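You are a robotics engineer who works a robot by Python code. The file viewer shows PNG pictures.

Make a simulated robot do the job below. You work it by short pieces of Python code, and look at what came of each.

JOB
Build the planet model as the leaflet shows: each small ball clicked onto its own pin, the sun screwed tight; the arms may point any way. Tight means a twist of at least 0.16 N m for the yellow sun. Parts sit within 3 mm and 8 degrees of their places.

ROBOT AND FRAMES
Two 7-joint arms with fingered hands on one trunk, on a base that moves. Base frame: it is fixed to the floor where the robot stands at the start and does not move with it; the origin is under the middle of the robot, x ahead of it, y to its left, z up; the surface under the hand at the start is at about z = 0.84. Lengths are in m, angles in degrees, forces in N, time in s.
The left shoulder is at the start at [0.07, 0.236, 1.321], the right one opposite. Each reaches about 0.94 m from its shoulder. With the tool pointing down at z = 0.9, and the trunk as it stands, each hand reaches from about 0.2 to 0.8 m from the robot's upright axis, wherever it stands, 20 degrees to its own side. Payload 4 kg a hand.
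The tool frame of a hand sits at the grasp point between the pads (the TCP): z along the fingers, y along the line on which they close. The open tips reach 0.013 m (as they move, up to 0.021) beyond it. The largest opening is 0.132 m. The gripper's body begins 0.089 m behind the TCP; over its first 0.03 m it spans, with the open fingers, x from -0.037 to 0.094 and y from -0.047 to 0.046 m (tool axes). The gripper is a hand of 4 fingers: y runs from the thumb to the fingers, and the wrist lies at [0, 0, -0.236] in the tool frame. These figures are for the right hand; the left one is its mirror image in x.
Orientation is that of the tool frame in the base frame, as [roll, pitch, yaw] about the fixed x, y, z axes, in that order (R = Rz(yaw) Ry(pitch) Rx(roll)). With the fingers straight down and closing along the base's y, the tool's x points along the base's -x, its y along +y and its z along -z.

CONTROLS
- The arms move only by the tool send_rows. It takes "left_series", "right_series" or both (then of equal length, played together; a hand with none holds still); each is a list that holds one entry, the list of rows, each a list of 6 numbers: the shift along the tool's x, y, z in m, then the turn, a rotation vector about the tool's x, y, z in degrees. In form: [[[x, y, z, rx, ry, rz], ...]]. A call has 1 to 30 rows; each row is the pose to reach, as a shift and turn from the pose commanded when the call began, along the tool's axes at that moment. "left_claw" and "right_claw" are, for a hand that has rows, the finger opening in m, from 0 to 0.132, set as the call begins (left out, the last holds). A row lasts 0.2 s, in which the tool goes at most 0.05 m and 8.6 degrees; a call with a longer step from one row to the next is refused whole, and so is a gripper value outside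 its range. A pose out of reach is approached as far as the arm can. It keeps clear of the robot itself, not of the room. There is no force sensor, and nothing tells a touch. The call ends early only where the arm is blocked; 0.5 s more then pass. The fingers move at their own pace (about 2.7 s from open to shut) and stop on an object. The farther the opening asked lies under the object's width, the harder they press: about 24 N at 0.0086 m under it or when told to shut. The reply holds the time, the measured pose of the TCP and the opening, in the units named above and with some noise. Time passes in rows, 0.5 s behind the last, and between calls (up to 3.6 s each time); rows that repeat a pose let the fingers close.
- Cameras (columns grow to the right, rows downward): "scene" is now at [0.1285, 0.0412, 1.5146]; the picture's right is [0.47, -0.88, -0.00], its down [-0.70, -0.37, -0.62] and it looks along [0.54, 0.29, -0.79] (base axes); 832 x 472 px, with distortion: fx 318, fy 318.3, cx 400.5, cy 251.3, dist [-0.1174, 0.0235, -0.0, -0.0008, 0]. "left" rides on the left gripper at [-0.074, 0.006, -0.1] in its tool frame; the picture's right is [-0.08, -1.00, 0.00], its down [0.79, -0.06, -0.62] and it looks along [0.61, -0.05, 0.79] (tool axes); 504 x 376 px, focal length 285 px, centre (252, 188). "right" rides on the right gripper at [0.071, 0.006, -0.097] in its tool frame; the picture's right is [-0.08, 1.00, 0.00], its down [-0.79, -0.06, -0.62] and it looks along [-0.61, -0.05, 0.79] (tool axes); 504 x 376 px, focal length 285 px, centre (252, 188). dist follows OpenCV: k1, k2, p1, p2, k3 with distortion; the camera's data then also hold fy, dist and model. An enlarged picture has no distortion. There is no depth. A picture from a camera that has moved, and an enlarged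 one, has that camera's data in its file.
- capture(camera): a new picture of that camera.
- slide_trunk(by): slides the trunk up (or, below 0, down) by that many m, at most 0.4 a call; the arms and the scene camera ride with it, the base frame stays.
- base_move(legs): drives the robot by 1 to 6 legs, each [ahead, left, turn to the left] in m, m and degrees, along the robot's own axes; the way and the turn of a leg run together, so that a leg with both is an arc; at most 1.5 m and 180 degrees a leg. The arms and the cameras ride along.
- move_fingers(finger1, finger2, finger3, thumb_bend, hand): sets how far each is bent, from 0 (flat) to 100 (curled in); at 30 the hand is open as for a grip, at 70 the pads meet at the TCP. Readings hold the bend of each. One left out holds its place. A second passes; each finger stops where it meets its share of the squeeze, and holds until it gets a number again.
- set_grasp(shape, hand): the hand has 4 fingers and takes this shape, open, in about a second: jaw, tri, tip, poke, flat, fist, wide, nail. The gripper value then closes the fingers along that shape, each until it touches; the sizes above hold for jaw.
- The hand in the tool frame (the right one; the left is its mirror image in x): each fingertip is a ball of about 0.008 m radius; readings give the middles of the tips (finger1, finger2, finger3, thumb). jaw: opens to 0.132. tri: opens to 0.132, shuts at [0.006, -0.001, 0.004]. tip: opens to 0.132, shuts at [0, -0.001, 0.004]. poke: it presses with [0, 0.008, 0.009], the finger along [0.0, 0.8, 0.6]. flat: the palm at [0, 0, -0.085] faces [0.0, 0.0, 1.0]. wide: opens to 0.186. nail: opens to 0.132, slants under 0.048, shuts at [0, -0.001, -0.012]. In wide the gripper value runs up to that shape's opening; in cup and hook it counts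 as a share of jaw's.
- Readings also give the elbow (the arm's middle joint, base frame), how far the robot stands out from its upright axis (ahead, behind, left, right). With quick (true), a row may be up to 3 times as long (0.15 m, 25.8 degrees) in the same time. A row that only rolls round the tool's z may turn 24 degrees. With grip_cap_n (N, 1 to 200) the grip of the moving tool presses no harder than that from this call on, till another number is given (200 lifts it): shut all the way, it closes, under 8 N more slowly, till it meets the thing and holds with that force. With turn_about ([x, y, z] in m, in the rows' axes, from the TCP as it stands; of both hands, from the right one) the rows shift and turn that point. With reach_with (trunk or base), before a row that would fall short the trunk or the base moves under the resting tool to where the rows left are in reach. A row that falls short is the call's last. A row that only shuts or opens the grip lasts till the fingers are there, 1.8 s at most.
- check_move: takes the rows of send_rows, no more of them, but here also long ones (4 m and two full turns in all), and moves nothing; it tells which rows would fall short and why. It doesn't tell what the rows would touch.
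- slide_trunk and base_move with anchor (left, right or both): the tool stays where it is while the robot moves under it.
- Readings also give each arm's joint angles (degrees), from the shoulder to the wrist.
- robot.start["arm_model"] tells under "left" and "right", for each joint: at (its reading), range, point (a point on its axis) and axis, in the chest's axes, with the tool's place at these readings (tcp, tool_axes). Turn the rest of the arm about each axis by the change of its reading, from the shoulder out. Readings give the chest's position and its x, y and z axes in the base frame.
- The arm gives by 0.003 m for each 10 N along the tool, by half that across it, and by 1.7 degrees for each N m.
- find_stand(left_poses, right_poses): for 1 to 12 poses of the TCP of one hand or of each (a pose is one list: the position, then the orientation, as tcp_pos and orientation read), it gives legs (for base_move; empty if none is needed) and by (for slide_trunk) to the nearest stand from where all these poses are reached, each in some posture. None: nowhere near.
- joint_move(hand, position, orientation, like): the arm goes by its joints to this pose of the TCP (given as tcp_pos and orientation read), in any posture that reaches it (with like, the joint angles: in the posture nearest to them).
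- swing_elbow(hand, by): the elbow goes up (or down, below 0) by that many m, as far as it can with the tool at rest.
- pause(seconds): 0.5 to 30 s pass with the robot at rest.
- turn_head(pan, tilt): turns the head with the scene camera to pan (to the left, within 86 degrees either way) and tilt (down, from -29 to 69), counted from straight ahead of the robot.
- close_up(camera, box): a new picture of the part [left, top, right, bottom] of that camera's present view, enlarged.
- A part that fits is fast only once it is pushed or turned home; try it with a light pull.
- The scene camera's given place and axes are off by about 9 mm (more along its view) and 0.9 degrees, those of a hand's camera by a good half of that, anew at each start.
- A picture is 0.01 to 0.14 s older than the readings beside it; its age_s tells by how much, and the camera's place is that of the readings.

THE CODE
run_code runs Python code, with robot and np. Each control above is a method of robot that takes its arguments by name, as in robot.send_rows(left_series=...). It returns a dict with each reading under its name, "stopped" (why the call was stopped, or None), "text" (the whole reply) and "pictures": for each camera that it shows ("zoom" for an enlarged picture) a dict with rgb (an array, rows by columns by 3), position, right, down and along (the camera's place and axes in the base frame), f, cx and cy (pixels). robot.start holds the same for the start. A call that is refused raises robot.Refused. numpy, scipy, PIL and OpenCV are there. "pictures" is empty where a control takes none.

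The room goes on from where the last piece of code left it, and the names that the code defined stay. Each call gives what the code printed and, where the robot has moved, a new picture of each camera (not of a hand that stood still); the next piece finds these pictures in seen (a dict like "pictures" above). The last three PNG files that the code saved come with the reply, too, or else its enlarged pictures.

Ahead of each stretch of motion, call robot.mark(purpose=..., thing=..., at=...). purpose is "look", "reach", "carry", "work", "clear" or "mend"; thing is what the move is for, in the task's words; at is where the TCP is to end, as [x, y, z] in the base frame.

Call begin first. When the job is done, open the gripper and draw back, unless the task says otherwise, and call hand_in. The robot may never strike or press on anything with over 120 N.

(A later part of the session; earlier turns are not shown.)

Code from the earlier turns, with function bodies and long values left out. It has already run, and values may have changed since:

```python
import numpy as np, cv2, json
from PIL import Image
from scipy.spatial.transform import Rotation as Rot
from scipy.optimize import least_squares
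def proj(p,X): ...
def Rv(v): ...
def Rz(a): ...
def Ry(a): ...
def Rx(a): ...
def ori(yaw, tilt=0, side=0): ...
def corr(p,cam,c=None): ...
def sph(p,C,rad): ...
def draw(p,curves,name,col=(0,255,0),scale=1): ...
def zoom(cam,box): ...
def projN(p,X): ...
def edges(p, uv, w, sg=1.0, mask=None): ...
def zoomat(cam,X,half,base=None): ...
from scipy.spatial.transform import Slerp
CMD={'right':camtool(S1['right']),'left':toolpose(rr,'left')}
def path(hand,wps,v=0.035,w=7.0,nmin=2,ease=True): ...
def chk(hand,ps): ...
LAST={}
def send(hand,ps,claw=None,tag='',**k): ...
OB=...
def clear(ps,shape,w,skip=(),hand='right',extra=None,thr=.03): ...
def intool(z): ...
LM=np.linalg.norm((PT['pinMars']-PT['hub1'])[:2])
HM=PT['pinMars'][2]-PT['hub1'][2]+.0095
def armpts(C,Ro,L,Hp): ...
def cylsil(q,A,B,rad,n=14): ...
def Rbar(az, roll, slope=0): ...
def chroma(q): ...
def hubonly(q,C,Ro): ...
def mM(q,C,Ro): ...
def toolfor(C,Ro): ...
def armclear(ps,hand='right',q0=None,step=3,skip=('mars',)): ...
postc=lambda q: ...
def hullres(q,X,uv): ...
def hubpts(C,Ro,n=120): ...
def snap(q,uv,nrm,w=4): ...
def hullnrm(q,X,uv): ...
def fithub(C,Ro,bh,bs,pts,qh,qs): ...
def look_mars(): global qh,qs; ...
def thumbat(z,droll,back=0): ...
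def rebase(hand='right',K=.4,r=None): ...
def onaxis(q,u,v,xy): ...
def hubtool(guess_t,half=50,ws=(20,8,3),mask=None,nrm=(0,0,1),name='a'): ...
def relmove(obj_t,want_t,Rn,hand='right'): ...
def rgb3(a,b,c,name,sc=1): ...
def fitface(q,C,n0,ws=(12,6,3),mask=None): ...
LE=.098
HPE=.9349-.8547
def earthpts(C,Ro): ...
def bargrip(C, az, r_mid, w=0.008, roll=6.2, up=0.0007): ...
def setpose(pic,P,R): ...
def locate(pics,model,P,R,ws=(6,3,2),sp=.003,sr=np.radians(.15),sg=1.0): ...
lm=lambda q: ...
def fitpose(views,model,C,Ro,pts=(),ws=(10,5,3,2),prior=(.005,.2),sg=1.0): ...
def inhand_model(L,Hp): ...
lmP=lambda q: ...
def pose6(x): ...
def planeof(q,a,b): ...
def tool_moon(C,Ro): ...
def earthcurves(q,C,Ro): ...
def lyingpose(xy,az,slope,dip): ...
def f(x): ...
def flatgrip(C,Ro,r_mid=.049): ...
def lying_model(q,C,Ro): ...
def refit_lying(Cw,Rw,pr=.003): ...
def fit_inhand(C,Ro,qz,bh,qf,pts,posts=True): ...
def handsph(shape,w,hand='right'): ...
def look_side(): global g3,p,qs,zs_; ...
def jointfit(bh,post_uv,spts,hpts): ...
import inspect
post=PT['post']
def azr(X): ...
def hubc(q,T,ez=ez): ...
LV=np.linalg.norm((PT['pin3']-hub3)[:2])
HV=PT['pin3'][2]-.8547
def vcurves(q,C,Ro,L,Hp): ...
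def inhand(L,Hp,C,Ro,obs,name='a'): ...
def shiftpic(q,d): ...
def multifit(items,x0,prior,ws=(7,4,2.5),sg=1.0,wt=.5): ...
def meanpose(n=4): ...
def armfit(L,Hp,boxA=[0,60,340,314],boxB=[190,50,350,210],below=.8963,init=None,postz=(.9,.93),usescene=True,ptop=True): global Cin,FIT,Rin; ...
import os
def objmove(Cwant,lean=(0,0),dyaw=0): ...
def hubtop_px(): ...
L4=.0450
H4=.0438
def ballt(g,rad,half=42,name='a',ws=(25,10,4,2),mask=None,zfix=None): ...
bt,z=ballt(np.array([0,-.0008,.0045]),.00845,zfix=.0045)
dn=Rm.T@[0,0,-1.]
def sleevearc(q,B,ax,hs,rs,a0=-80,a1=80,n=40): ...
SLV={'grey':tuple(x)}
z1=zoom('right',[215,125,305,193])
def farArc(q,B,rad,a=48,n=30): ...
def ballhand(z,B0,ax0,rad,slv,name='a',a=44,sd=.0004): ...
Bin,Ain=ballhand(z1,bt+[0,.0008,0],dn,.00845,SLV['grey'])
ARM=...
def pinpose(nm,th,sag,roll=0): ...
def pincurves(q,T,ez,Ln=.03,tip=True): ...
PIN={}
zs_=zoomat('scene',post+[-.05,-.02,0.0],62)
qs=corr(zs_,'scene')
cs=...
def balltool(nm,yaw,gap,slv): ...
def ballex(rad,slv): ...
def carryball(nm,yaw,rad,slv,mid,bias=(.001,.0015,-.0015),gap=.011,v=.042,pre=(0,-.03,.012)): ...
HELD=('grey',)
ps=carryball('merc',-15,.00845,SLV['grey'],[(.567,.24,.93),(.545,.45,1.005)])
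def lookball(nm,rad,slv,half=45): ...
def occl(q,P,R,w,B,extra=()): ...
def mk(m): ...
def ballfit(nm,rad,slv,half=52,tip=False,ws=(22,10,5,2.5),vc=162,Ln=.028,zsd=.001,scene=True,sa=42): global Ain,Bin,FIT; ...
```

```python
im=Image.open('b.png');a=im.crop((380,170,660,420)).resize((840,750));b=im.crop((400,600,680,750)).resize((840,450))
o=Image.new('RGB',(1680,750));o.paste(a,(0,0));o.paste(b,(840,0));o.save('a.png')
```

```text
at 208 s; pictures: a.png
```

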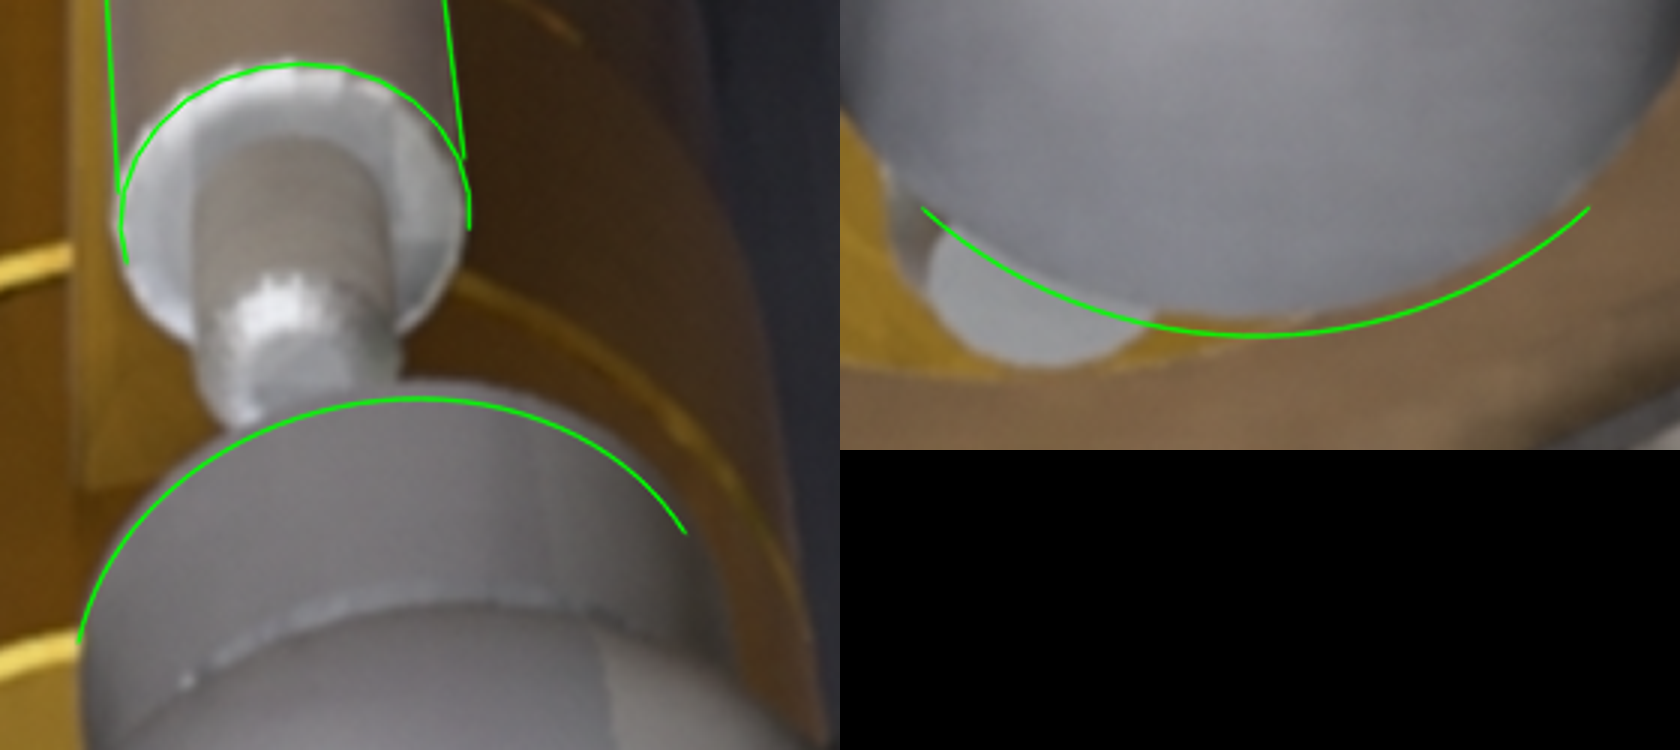

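```python
src=inspect.getsource(ballfit).replace("    def ob(x):\n        P=Pm+x[:3];a=Ain+np.r_[x[6:8],0];return P,P+Rm@(Bin+x[3:6])","    B0_,A0_=Bin.copy(),Ain.copy()\n    def ob(x):\n        P=Pm+x[:3];a=A0_+np.r_[x[6:8],0];return P,P+Rm@(B0_+x[3:6])")
assert 'B0_' in src;exec(src);BALLFIT_SRC=src
def toward(gap,k=1.):
    Pc,Rc=CMD['right'];return Pc-FIT['lat']*k+FIT['ez']*(gap-FIT['gap']),Rc
Pn,Rn=toward(.002)
r=send('right',[(Pn+FIT['ez']*z,Rn) for z in(.007,.003,0)],tag='near grey')
ballfit('merc',.00845,SLV['grey'])
```

```text
near grey t 209.1 stopped None | cmd [0.5313 0.622  0.9834] read-cmd mm [-0.7 -1.2  3.1] deg [ 0.28 -0.35 -0.18] w 0.0121
   cam-cmd mm [-1.11 -1.33  2.29] deg [ 0.12 -0.24 -0.21]
   tips [[0.0231, 0.077, 0.0042], [0.0005, 0.0144, 0.0054], [-0.0229, 0.0785, 0.0027], [-0.0005, -0.0145, 0.0036]] q [101.5, -2.9, -114.8, 67.5, -70.6, 17.0, 116.3]
n 178 in1px 149 med 0.29 sd [ 0.54  0.45  0.54  0.26  0.11  0.32 15.15 17.7   0.48  0.44  0.43  0.37  0.37  0.38]
meas-cmd [-1.03 -1.31  2.45] tool-meas [-0.16  0.16 -0.74] Bin [-0.91  0.41  3.31] pin d [-0.1  -0.17  0.16]
GAP 1.69 LAT [-1.75 -0.96] axis err deg [8.68 1.05]
at 209 s; pictures: scene, right, b.png, c.png
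```

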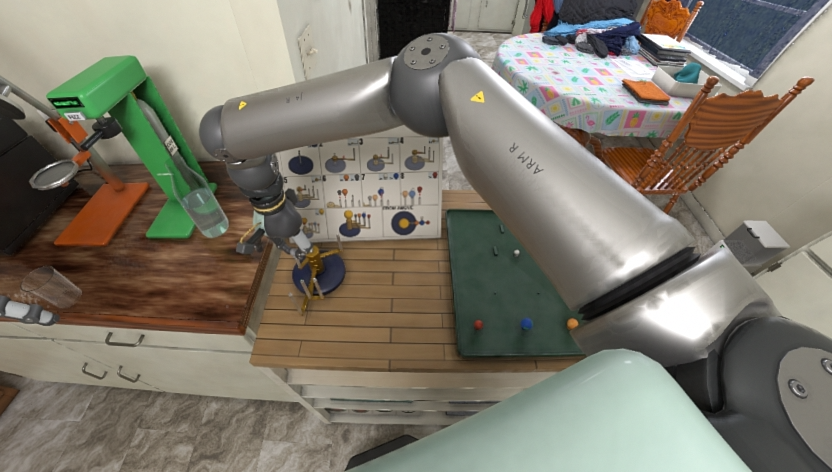

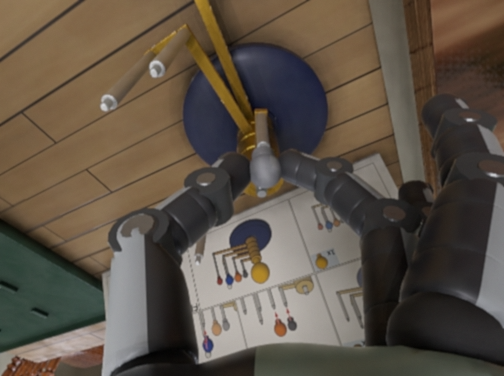

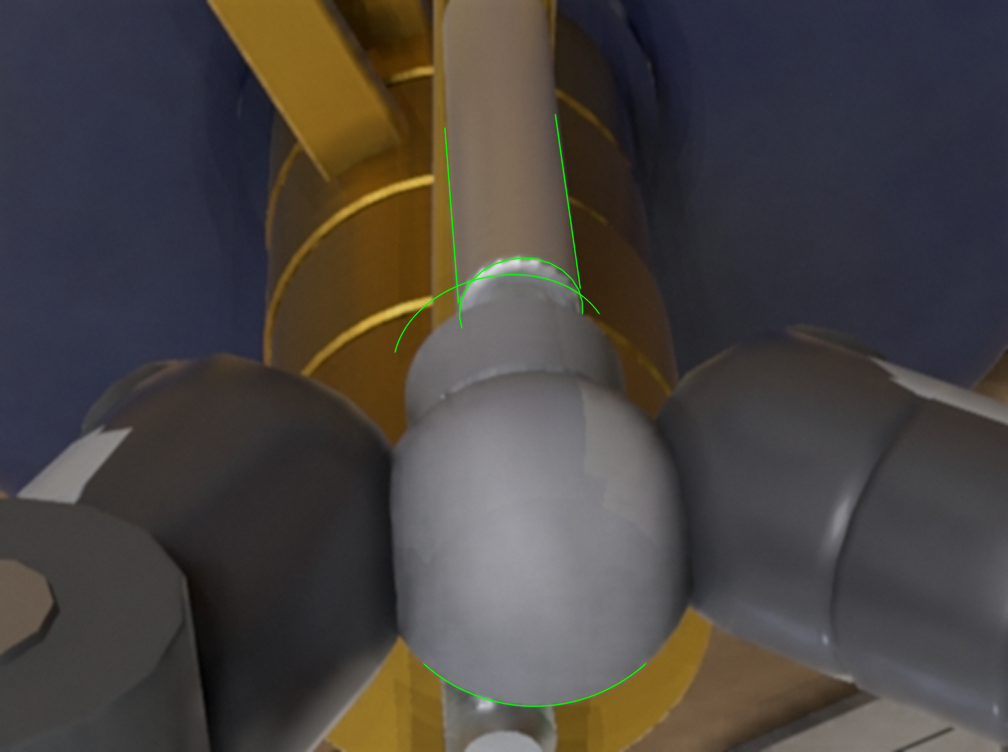

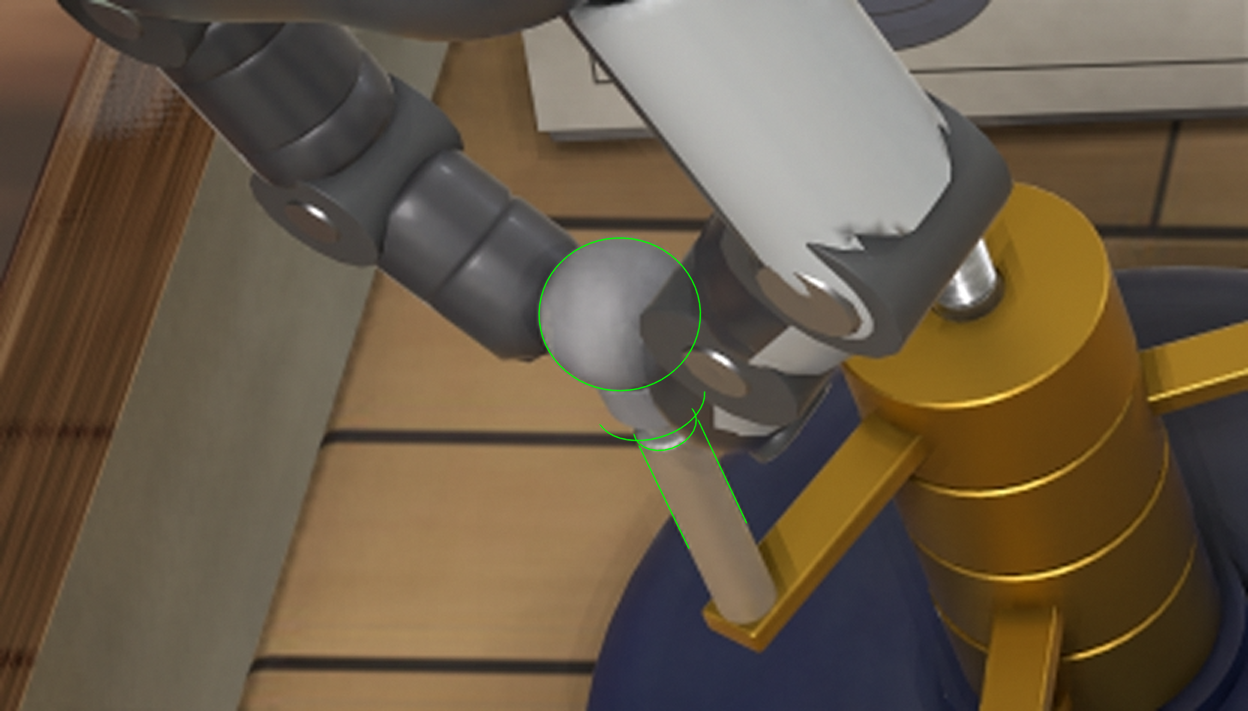

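```python
def multifit(items,x0,prior,ws=(7,4,2.5),sg=1.0,wt=.5):
    x=np.array(x0,float)
    for w in ws:
        dat=[]
        for it in items:
            pf,cf,mask=it[:3];w_=min(w,it[3]) if len(it)>3 else w
            q=pf(x);dat.append([edges(q,projN(q,np.array(c)),w_,sg,mask)[:3] for c in cf(x,q)])
        def res(x):
            o=[]
            for it,d in zip(items,dat):
                q=it[0](x)
                for c,(E,n,ok) in zip(it[1](x,q),d): o.append((((projN(q,np.array(c))-E)*n).sum(1))[ok])
            return np.concatenate(o)
        c_=max(w/5,.7)
        def f(x):
            r_=res(x);return np.r_[wt*np.sign(r_)*c_*np.sqrt(np.log1p((r_/c_)**2)),prior(x)]
        s=least_squares(f,x,x_scale=1e-3);x=s.x
    r_=res(x);print('n',len(r_),'in1px',int((abs(r_)<1).sum()),'med',np.median(abs(r_)).round(2));return x
src=BALLFIT_SRC.replace("a0=-70,a1=70)],None),","a0=-70,a1=70)],None,5),").replace("mk(ms2))]","mk(ms2),6)]").replace("ws=(22,10,5,2.5)","ws=(16,8,4,2.5)");exec(src);BALLFIT_SRC=src
Ain=np.r_[np.radians([1.06,-.73]),1];Ain/=np.linalg.norm(Ain);Bin=np.array([-.00095,.00038,.00345])
ballfit('merc',.00845,SLV['grey'],ws=(12,6,3,2.5))
```

```text
n 194 in1px 175 med 0.26
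meas-cmd [-1.03 -1.31  2.45] tool-meas [-0.21  0.18 -0.67] Bin [-1.01  0.43  3.41] pin d [-0.09 -0.17  0.14]
GAP 1.53 LAT [ 0.38 -0.94] axis err deg [0.13 1.05]
at 209 s; pictures: b.png, c.png
```

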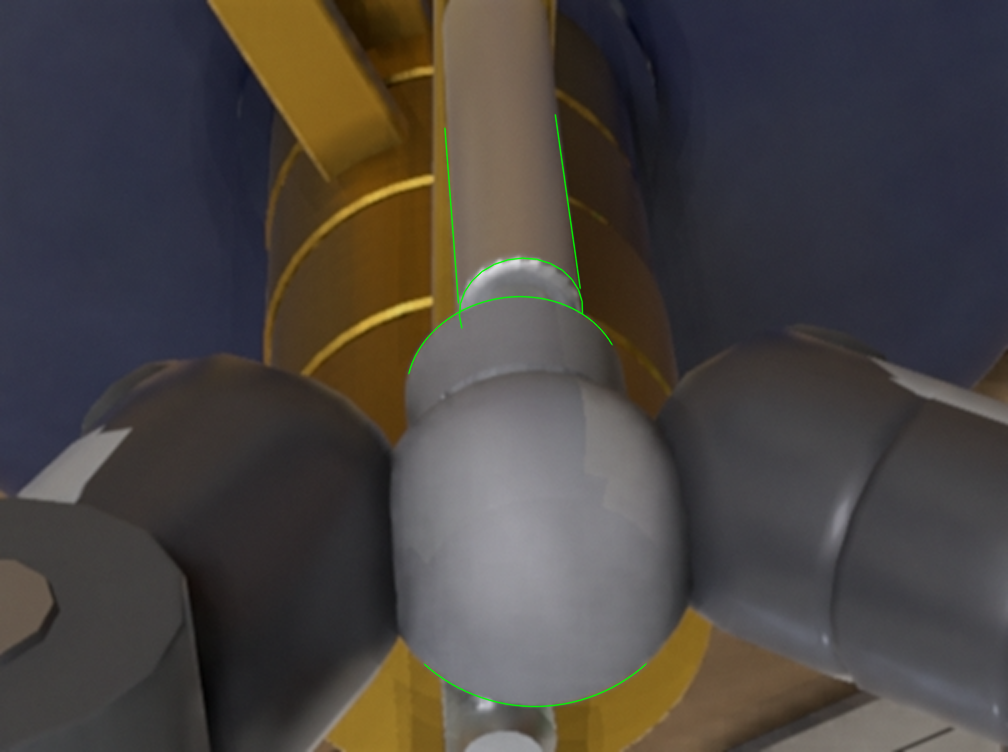

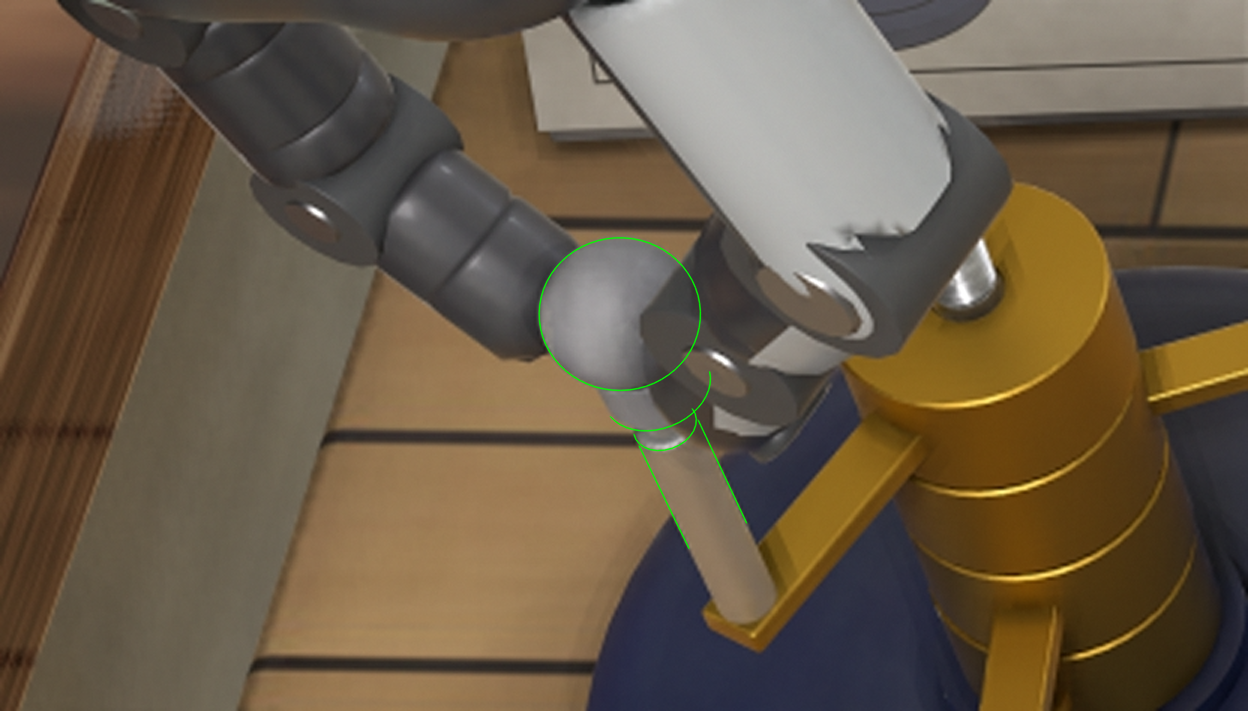

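```python
PIN['merc']=(FIT['T'],FIT['ez']);F0=dict(FIT);z0=zoom('right',[205,95,320,195])
robot.mark(purpose='work',thing='click the grey ball onto its pin',at=np.round(CMD['right'][0]-[0,0,.01],3).tolist())
Pn,Rn=toward(0,.85)
r=send('right',[(Pn+FIT['ez']*z,Rn) for z in(.0012,.0002,-.0012,-.0026,-.004)],tag='enter grey')
z1=zoom('right',[205,95,320,195]);rgb3(z0,z1,z1,'a',2)
ballfit('merc',.00845,SLV['grey'],ws=(8,5,3,2.5))
```

```text
enter grey t 210.4 stopped None | cmd [0.5311 0.6228 0.9779] read-cmd mm [ 0.2 -0.9  4. ] deg [ 0.28 -0.35 -0.28] w 0.0121
   cam-cmd mm [-2.09 -1.91  3.44] deg [ 0.13 -0.25 -0.14]
   tips [[0.0231, 0.077, 0.0042], [0.0005, 0.0144, 0.0054], [-0.0229, 0.0785, 0.0027], [-0.0005, -0.0145, 0.0036]] q [100.9, -3.2, -115.0, 67.0, -70.2, 16.6, 116.3]
n 171 in1px 160 med 0.25
meas-cmd [-1.64 -1.71  3.56] tool-meas [-0.44 -0.09 -0.7 ] Bin [-0.95  0.45  3.31] pin d [-0.62 -0.31 -0.  ]
GAP -2.82 LAT [-0.23 -0.45] axis err deg [0.37 0.94]
at 210 s; pictures: scene, right, a.png, b.png, c.png
```

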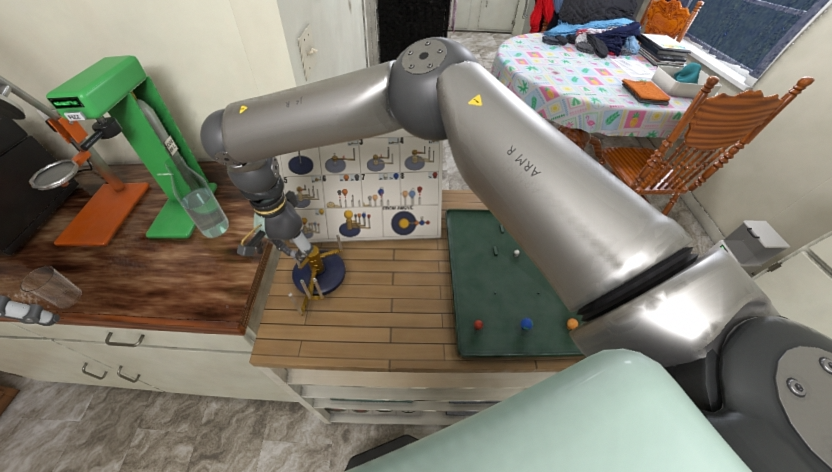

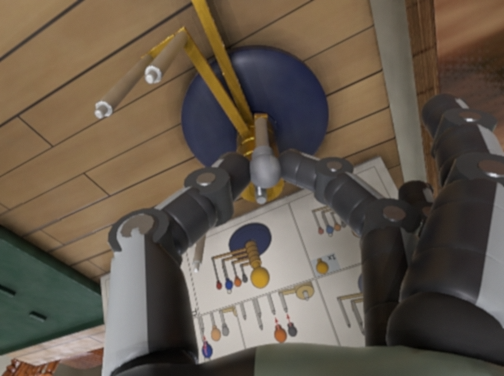

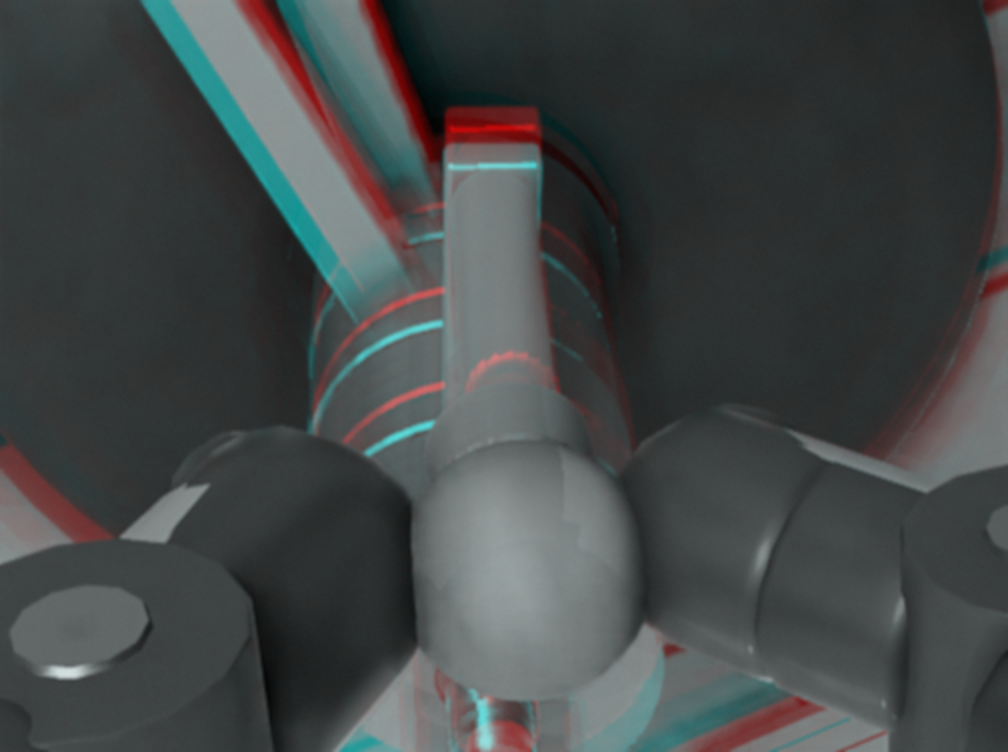

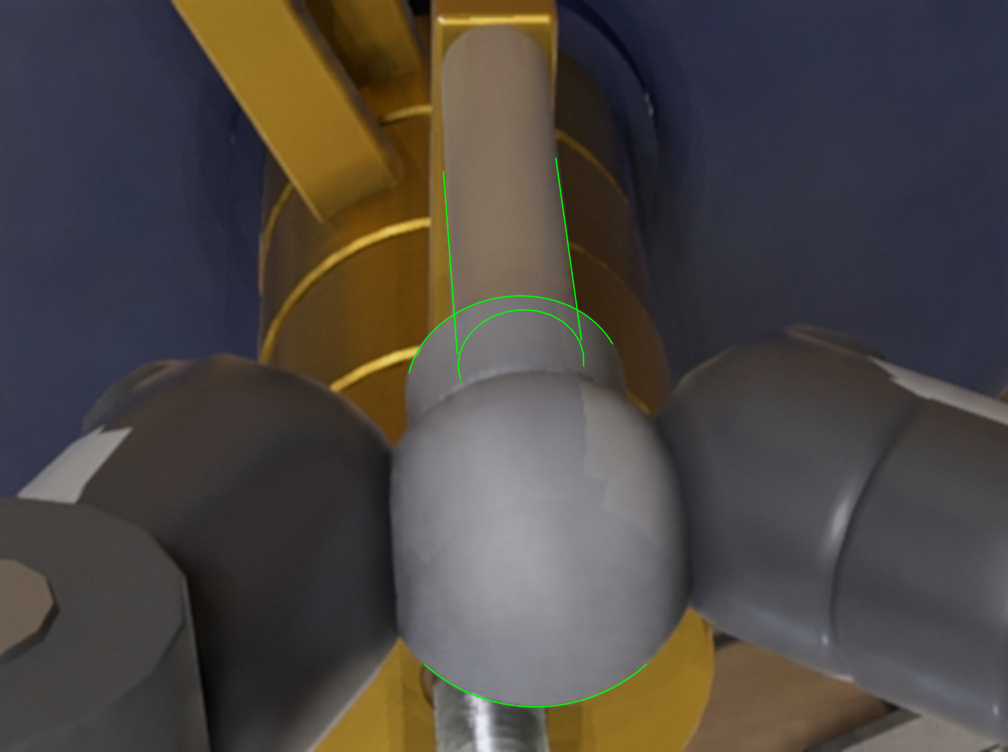

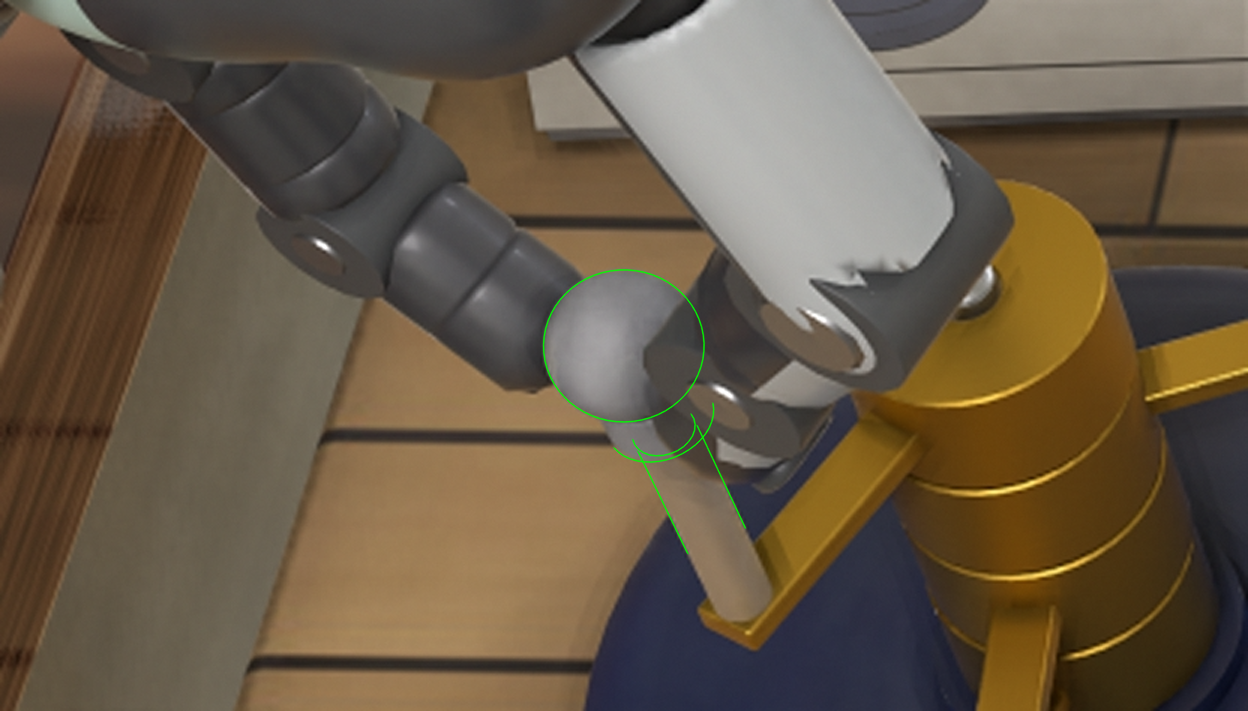

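```python
Pc,Rc=CMD['right'];ez=FIT['ez']
r=send('right',[(Pc-ez*z,Rc) for z in(.0015,.003,.0045)],tag='press grey')
z2=zoom('right',[205,95,320,195]);rgb3(z1,z2,z2,'a',2)
ballfit('merc',.00845,SLV['grey'],ws=(8,5,3,2.5))
```

```text
press grey t 211.3 stopped None | cmd [0.5313 0.6228 0.9734] read-cmd mm [-0.4 -0.7  5.6] deg [ 0.31 -0.26 -0.28] w 0.0125
   cam-cmd mm [-1.5  -1.19  5.61] deg [ 0.27 -0.28 -0.24]
   tips [[0.0231, 0.077, 0.0042], [-0.0001, 0.013, 0.0054], [-0.0229, 0.0785, 0.0027], [-0.0005, -0.0145, 0.0036]] q [100.5, -3.2, -115.1, 66.7, -70.0, 16.5, 116.1]
n 176 in1px 156 med 0.25
meas-cmd [-1.27 -1.09  5.62] tool-meas [-1.11  0.25 -0.55] Bin [-1.24  0.41  2.81] pin d [-0.33  0.37  0.09]
GAP -4.67 LAT [-0.67  0.05] axis err deg [ 0.98 -0.46]
at 211 s; pictures: scene, a.png, b.png, c.png
```

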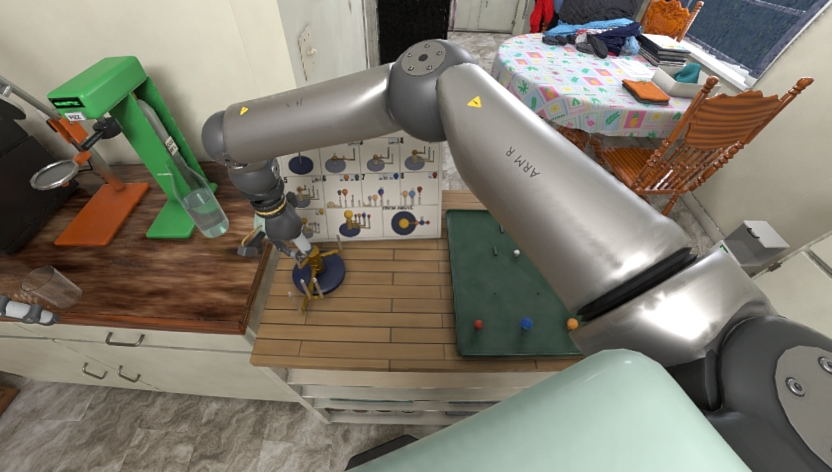

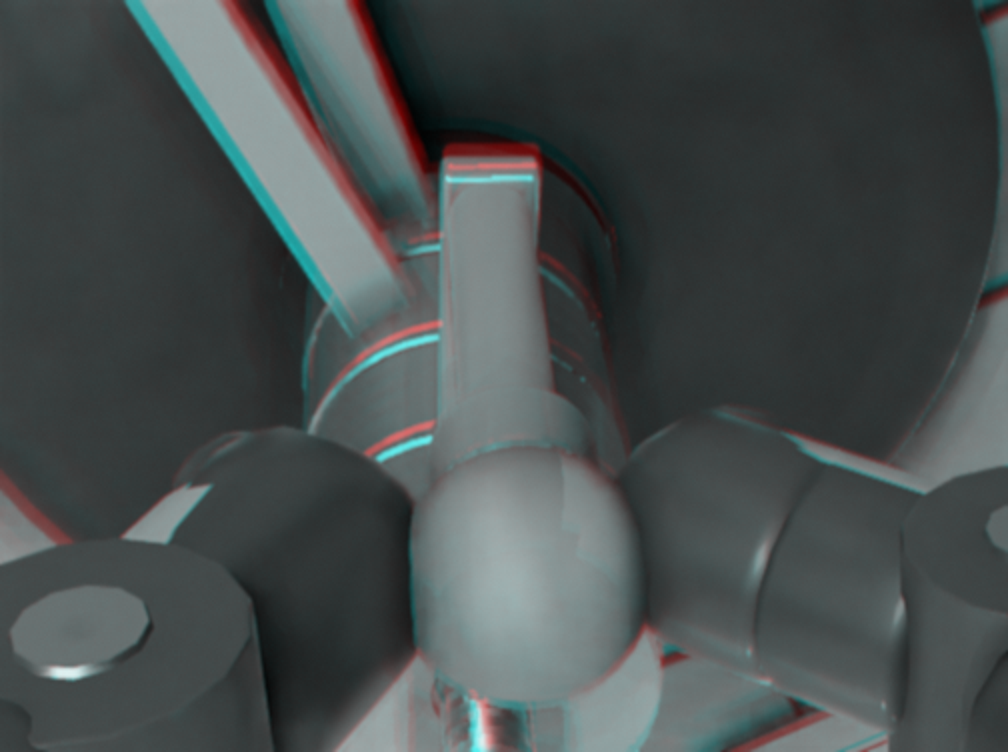

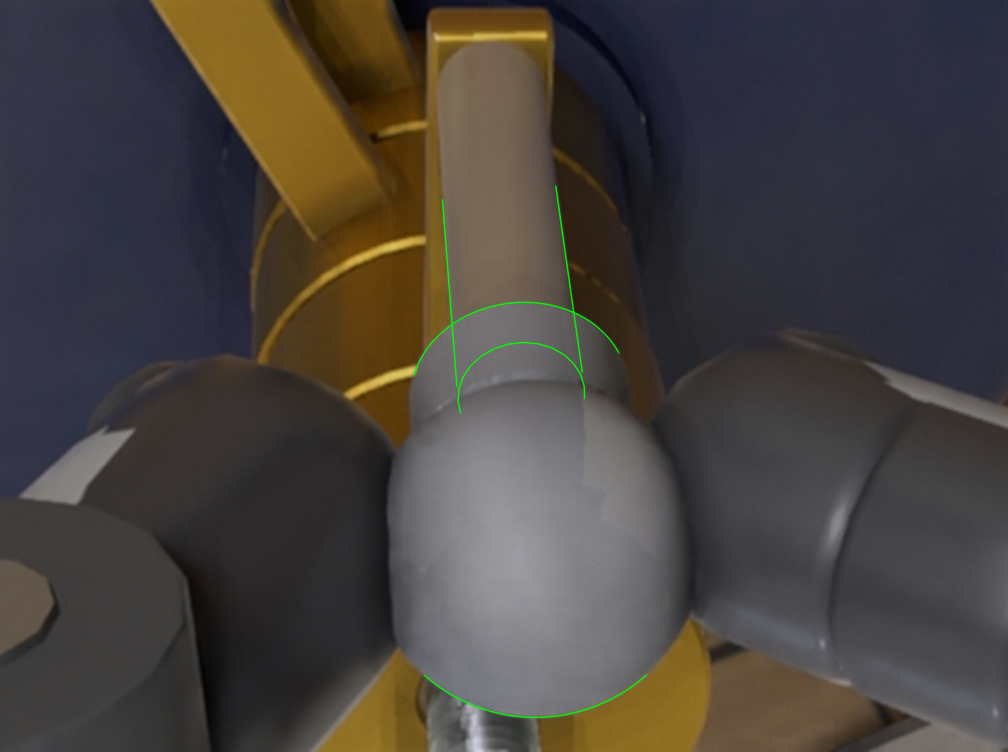

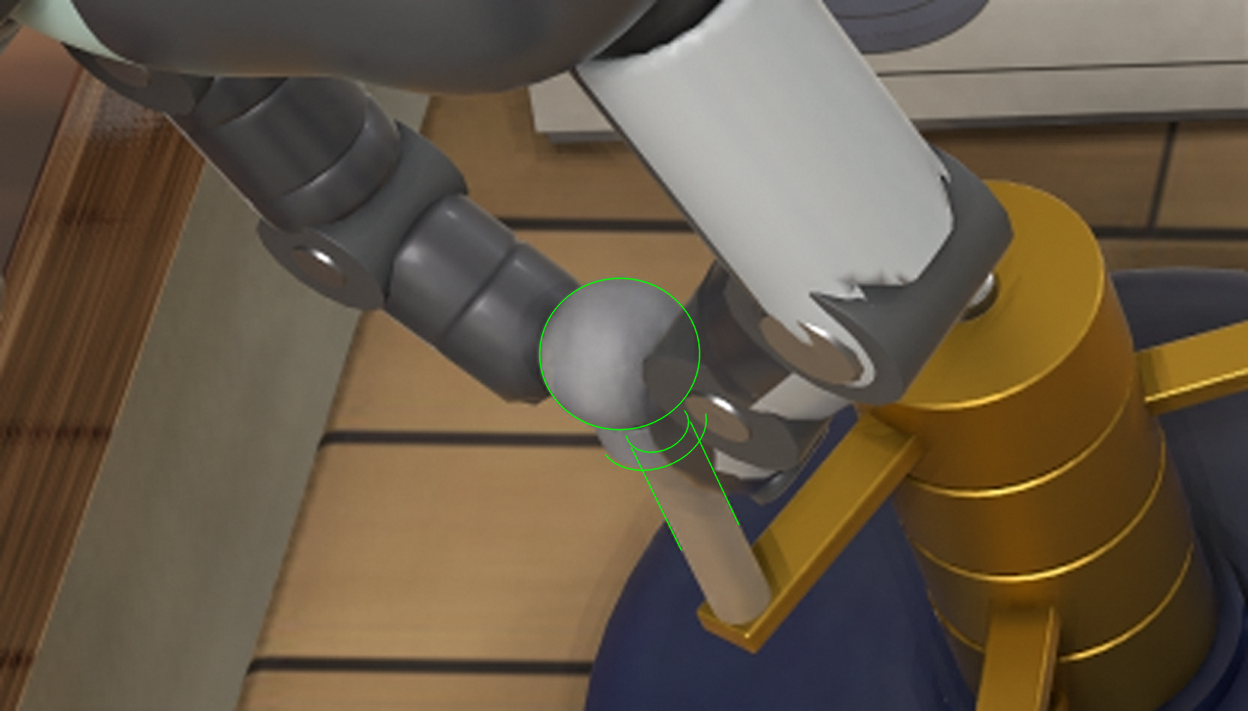

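```python
Pc,Rc=CMD['right']
r=send('right',[(Pc-ez*z,Rc) for z in(.0013,.0025)],tag='press grey 2')
z3=zoom('right',[205,95,320,195]);rgb3(z2,z3,z3,'a',2)
ballfit('merc',.00845,SLV['grey'],ws=(8,5,3,2.5))
```

```text
press grey 2 t 211.9 stopped None | cmd [0.5313 0.6228 0.9709] read-cmd mm [-1.3 -0.8  8. ] deg [ 0.38 -0.38 -0.27] w 0.0131
   cam-cmd mm [-1.25 -0.08  5.53] deg [ 0.34 -0.47 -0.26]
   tips [[0.0231, 0.077, 0.0042], [-0.0001, 0.0127, 0.0033], [-0.0229, 0.0785, 0.0027], [-0.0005, -0.0145, 0.0036]] q [100.4, -3.3, -115.1, 66.6, -69.9, 16.3, 116.1]
n 158 in1px 134 med 0.25
meas-cmd [-1.27 -0.22  6.03] tool-meas [-0.75  0.63 -0.45] Bin [-1.81  0.17  2.29] pin d [-0.81 -0.02 -0.02]
GAP -6.04 LAT [0.51 1.35] axis err deg [ 1.59 -0.67]
at 212 s; pictures: scene, a.png, b.png, c.png
```

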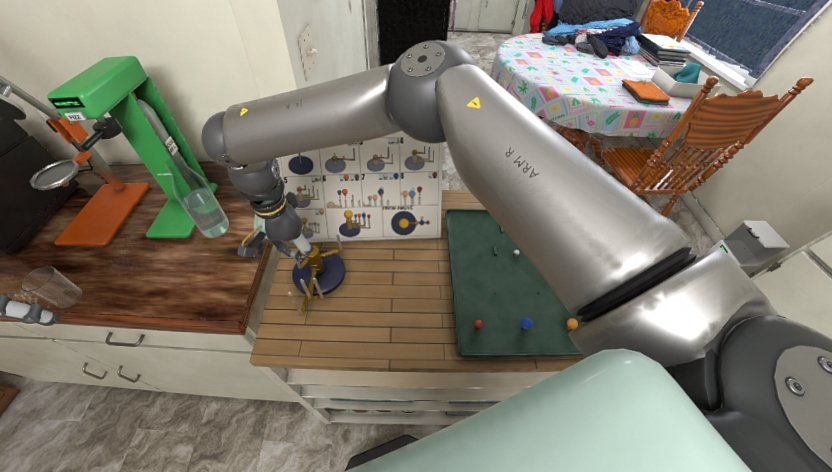

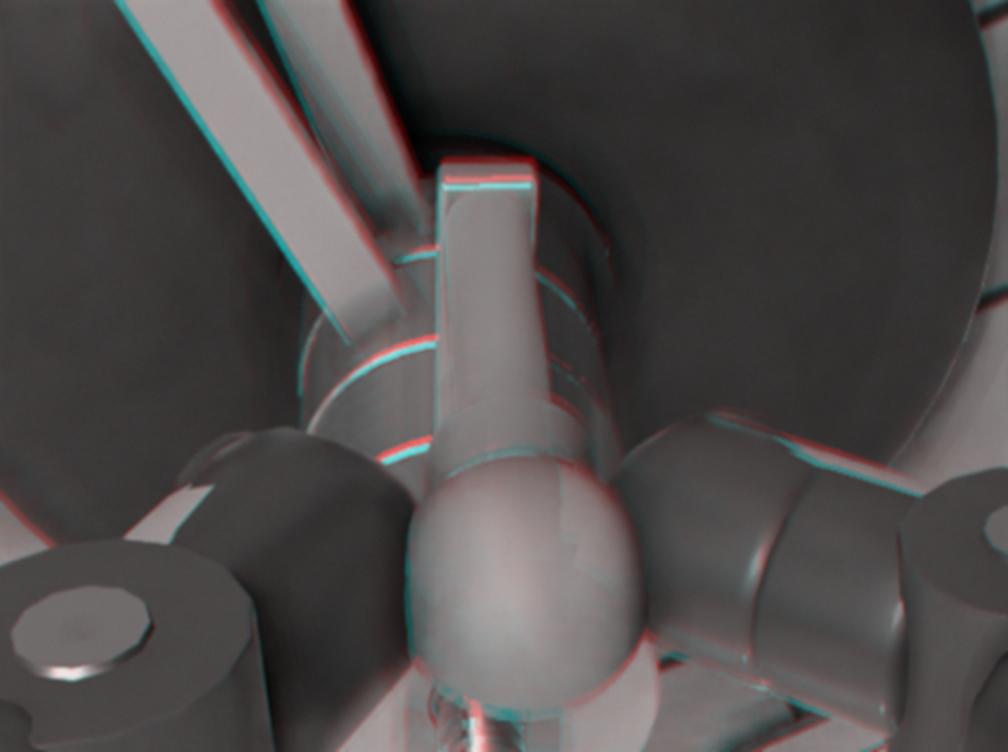

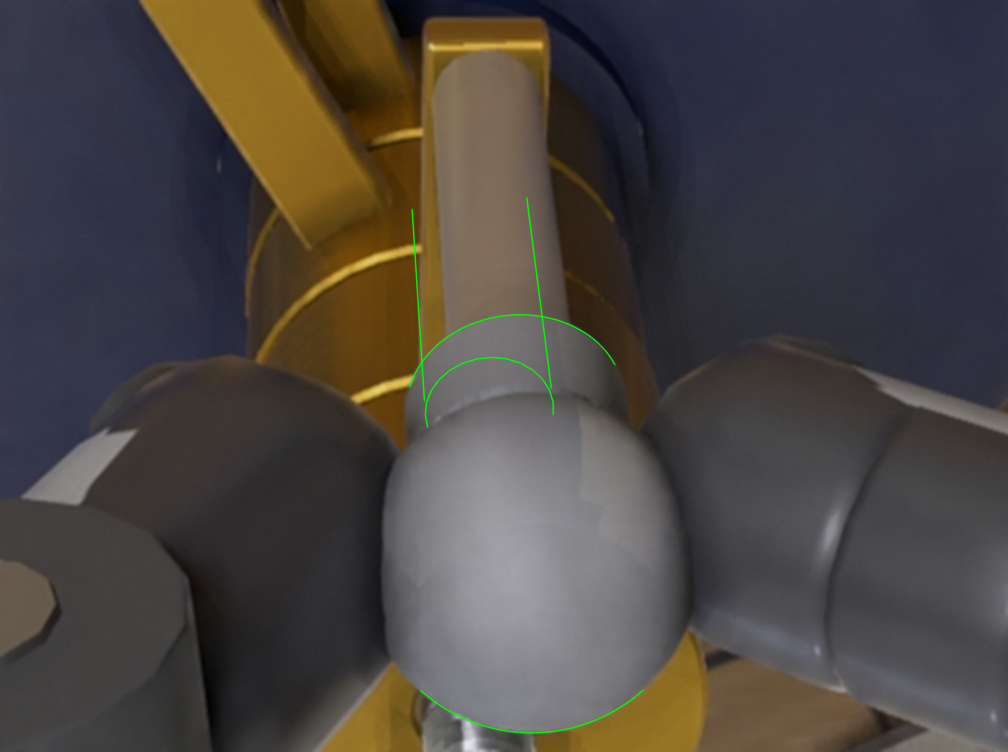

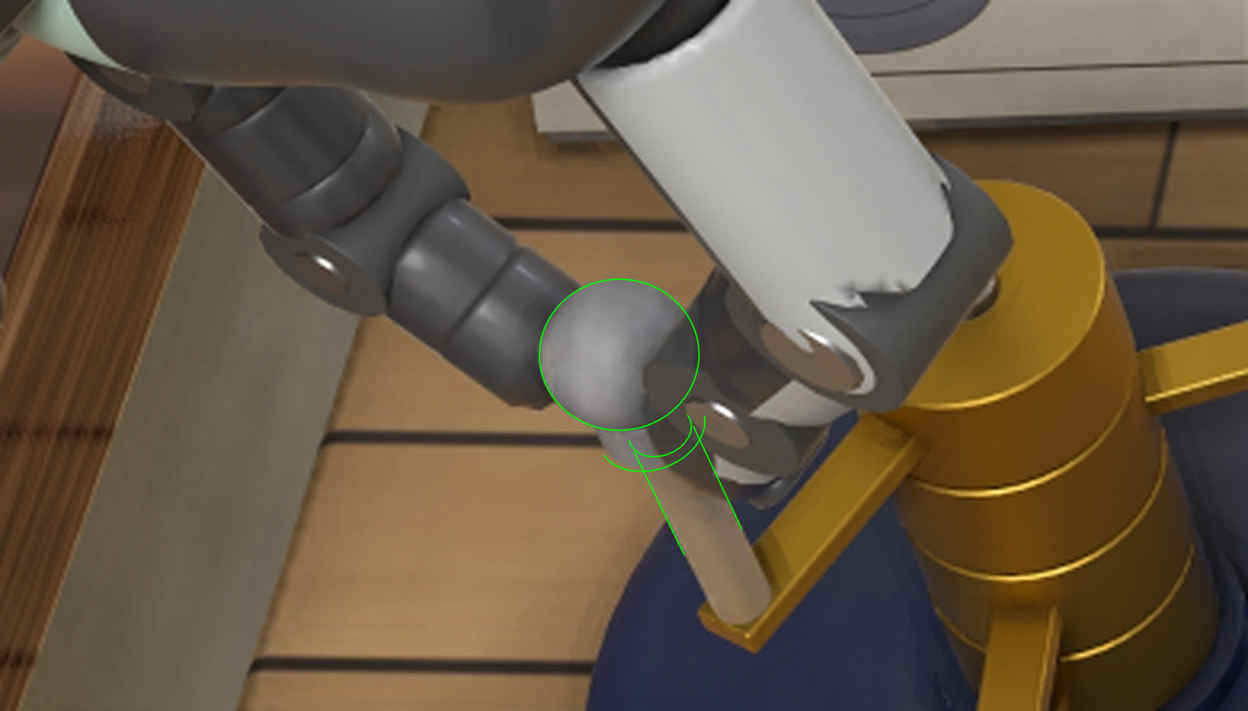

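```python
def zs(nm,half=30): return zoomat('scene',PIN[nm][0]+[0,0,-.005],half)
def zsbox(nm,half=30):
    p=corr(robot.capture(camera='scene')['pictures']['scene'],'scene');u,v=proj(p,PIN[nm][0]-[0,0,.012]);return [u-half,v-half*.567,u+half,v+half*.567]
bx=zsbox('merc');s0=zoom('scene',bx)
Pc,Rc=CMD['right']
r=send('right',[(Pc+ez*z,Rc) for z in(.003,.0055,.007)],tag='pull test grey')
z4=zoom('right',[205,95,320,195]);rgb3(z3,z4,z4,'a',2);s1=zoom('scene',bx);rgb3(s0,s1,s1,'b',1.5);print(meanpose()[0]-CMD['right'][0])
```

```text
pull test grey t 213.0 stopped None | cmd [0.5311 0.6228 0.9779] read-cmd mm [-0.2 -1.5  1.5] deg [ 0.21 -0.23 -0.18] w 0.0123
   cam-cmd mm [-1.52 -1.72  0.67] deg [ 0.25 -0.23 -0.16]
   tips [[0.0231, 0.077, 0.0042], [-0.0004, 0.0129, 0.0045], [-0.0229, 0.0785, 0.0027], [-0.0005, -0.0145, 0.0036]] q [100.7, -3.1, -114.9, 66.9, -70.3, 16.4, 116.1]
[-0.0013 -0.0017  0.0008]
at 213 s; pictures: scene, a.png, b.png
```

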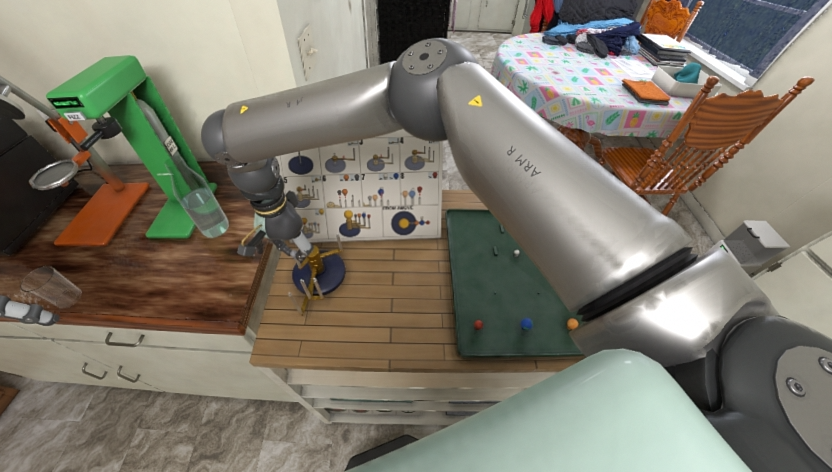

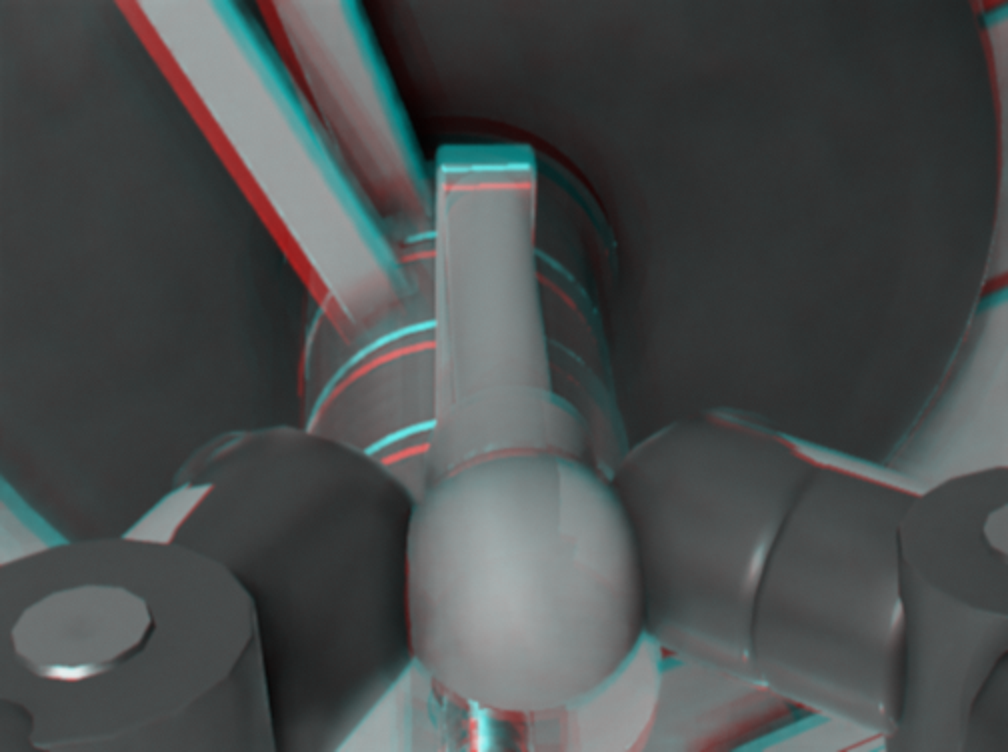

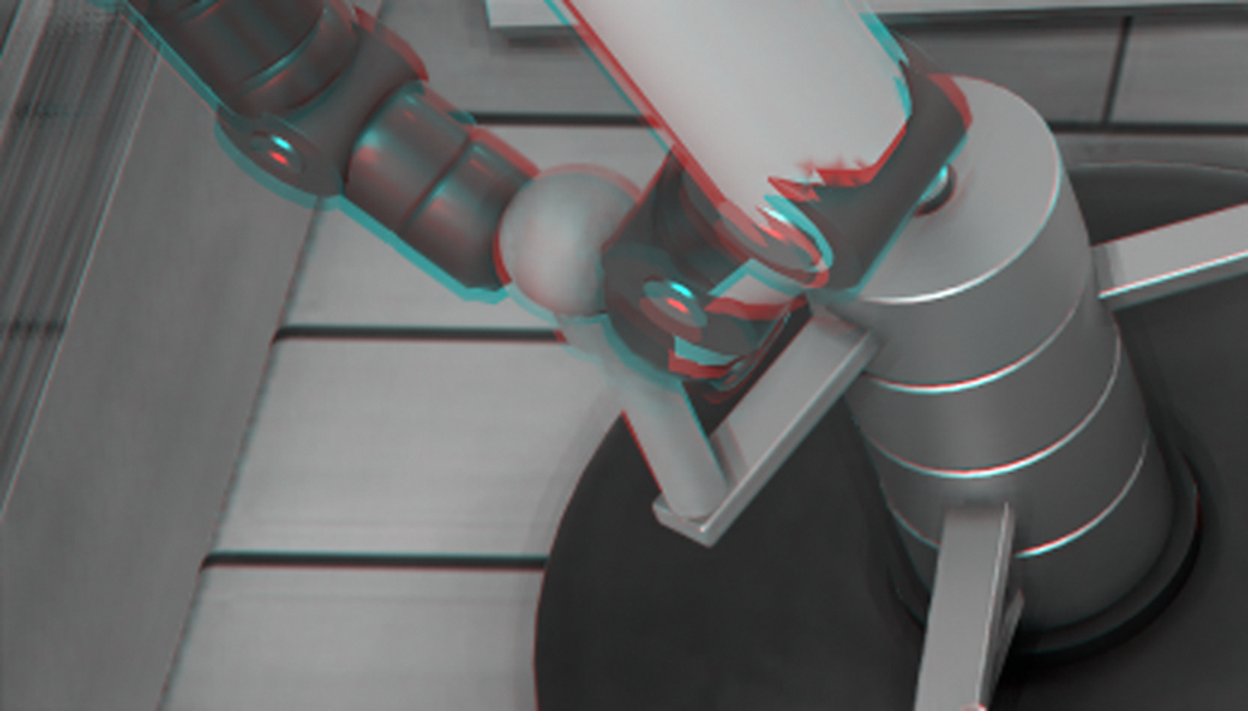

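```python
def armframe(nm,th,sag,roll=0,dz=0):
    zc=ARM[nm][0];return np.r_[post[:2],zc+dz+.0085*abs(np.sin(np.radians(sag)))],Rz(th)@Ry(sag)@Rx(roll)
def big(z,box,sc,curves=(),q=None):
    im=draw(q or z,curves,'tmp',scale=sc);l,t,r_,b=[int(v*sc) for v in box];return Image.fromarray(im[t:b,l:r_])
qa=corr(s0,'scene');qb=corr(s1,'scene')
a=big(s0,(310,90,560,380),3);b=big(s1,(310,90,560,380),3)
u,v=proj(qs,PIN['merc'][0]-[0,0,.012]);print(u,v,qs['f'],qa['f'])
o=Image.new('RGB',(1500,870));o.paste(a,(0,0));o.paste(b,(750,0));o.save('a.png');os.remove('tmp.png')
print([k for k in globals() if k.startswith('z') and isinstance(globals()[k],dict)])
```

```text
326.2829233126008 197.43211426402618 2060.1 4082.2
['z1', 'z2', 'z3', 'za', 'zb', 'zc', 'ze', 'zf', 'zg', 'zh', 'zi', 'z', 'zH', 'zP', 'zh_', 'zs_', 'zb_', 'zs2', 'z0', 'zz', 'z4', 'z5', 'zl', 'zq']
at 213 s; pictures: a.png
```

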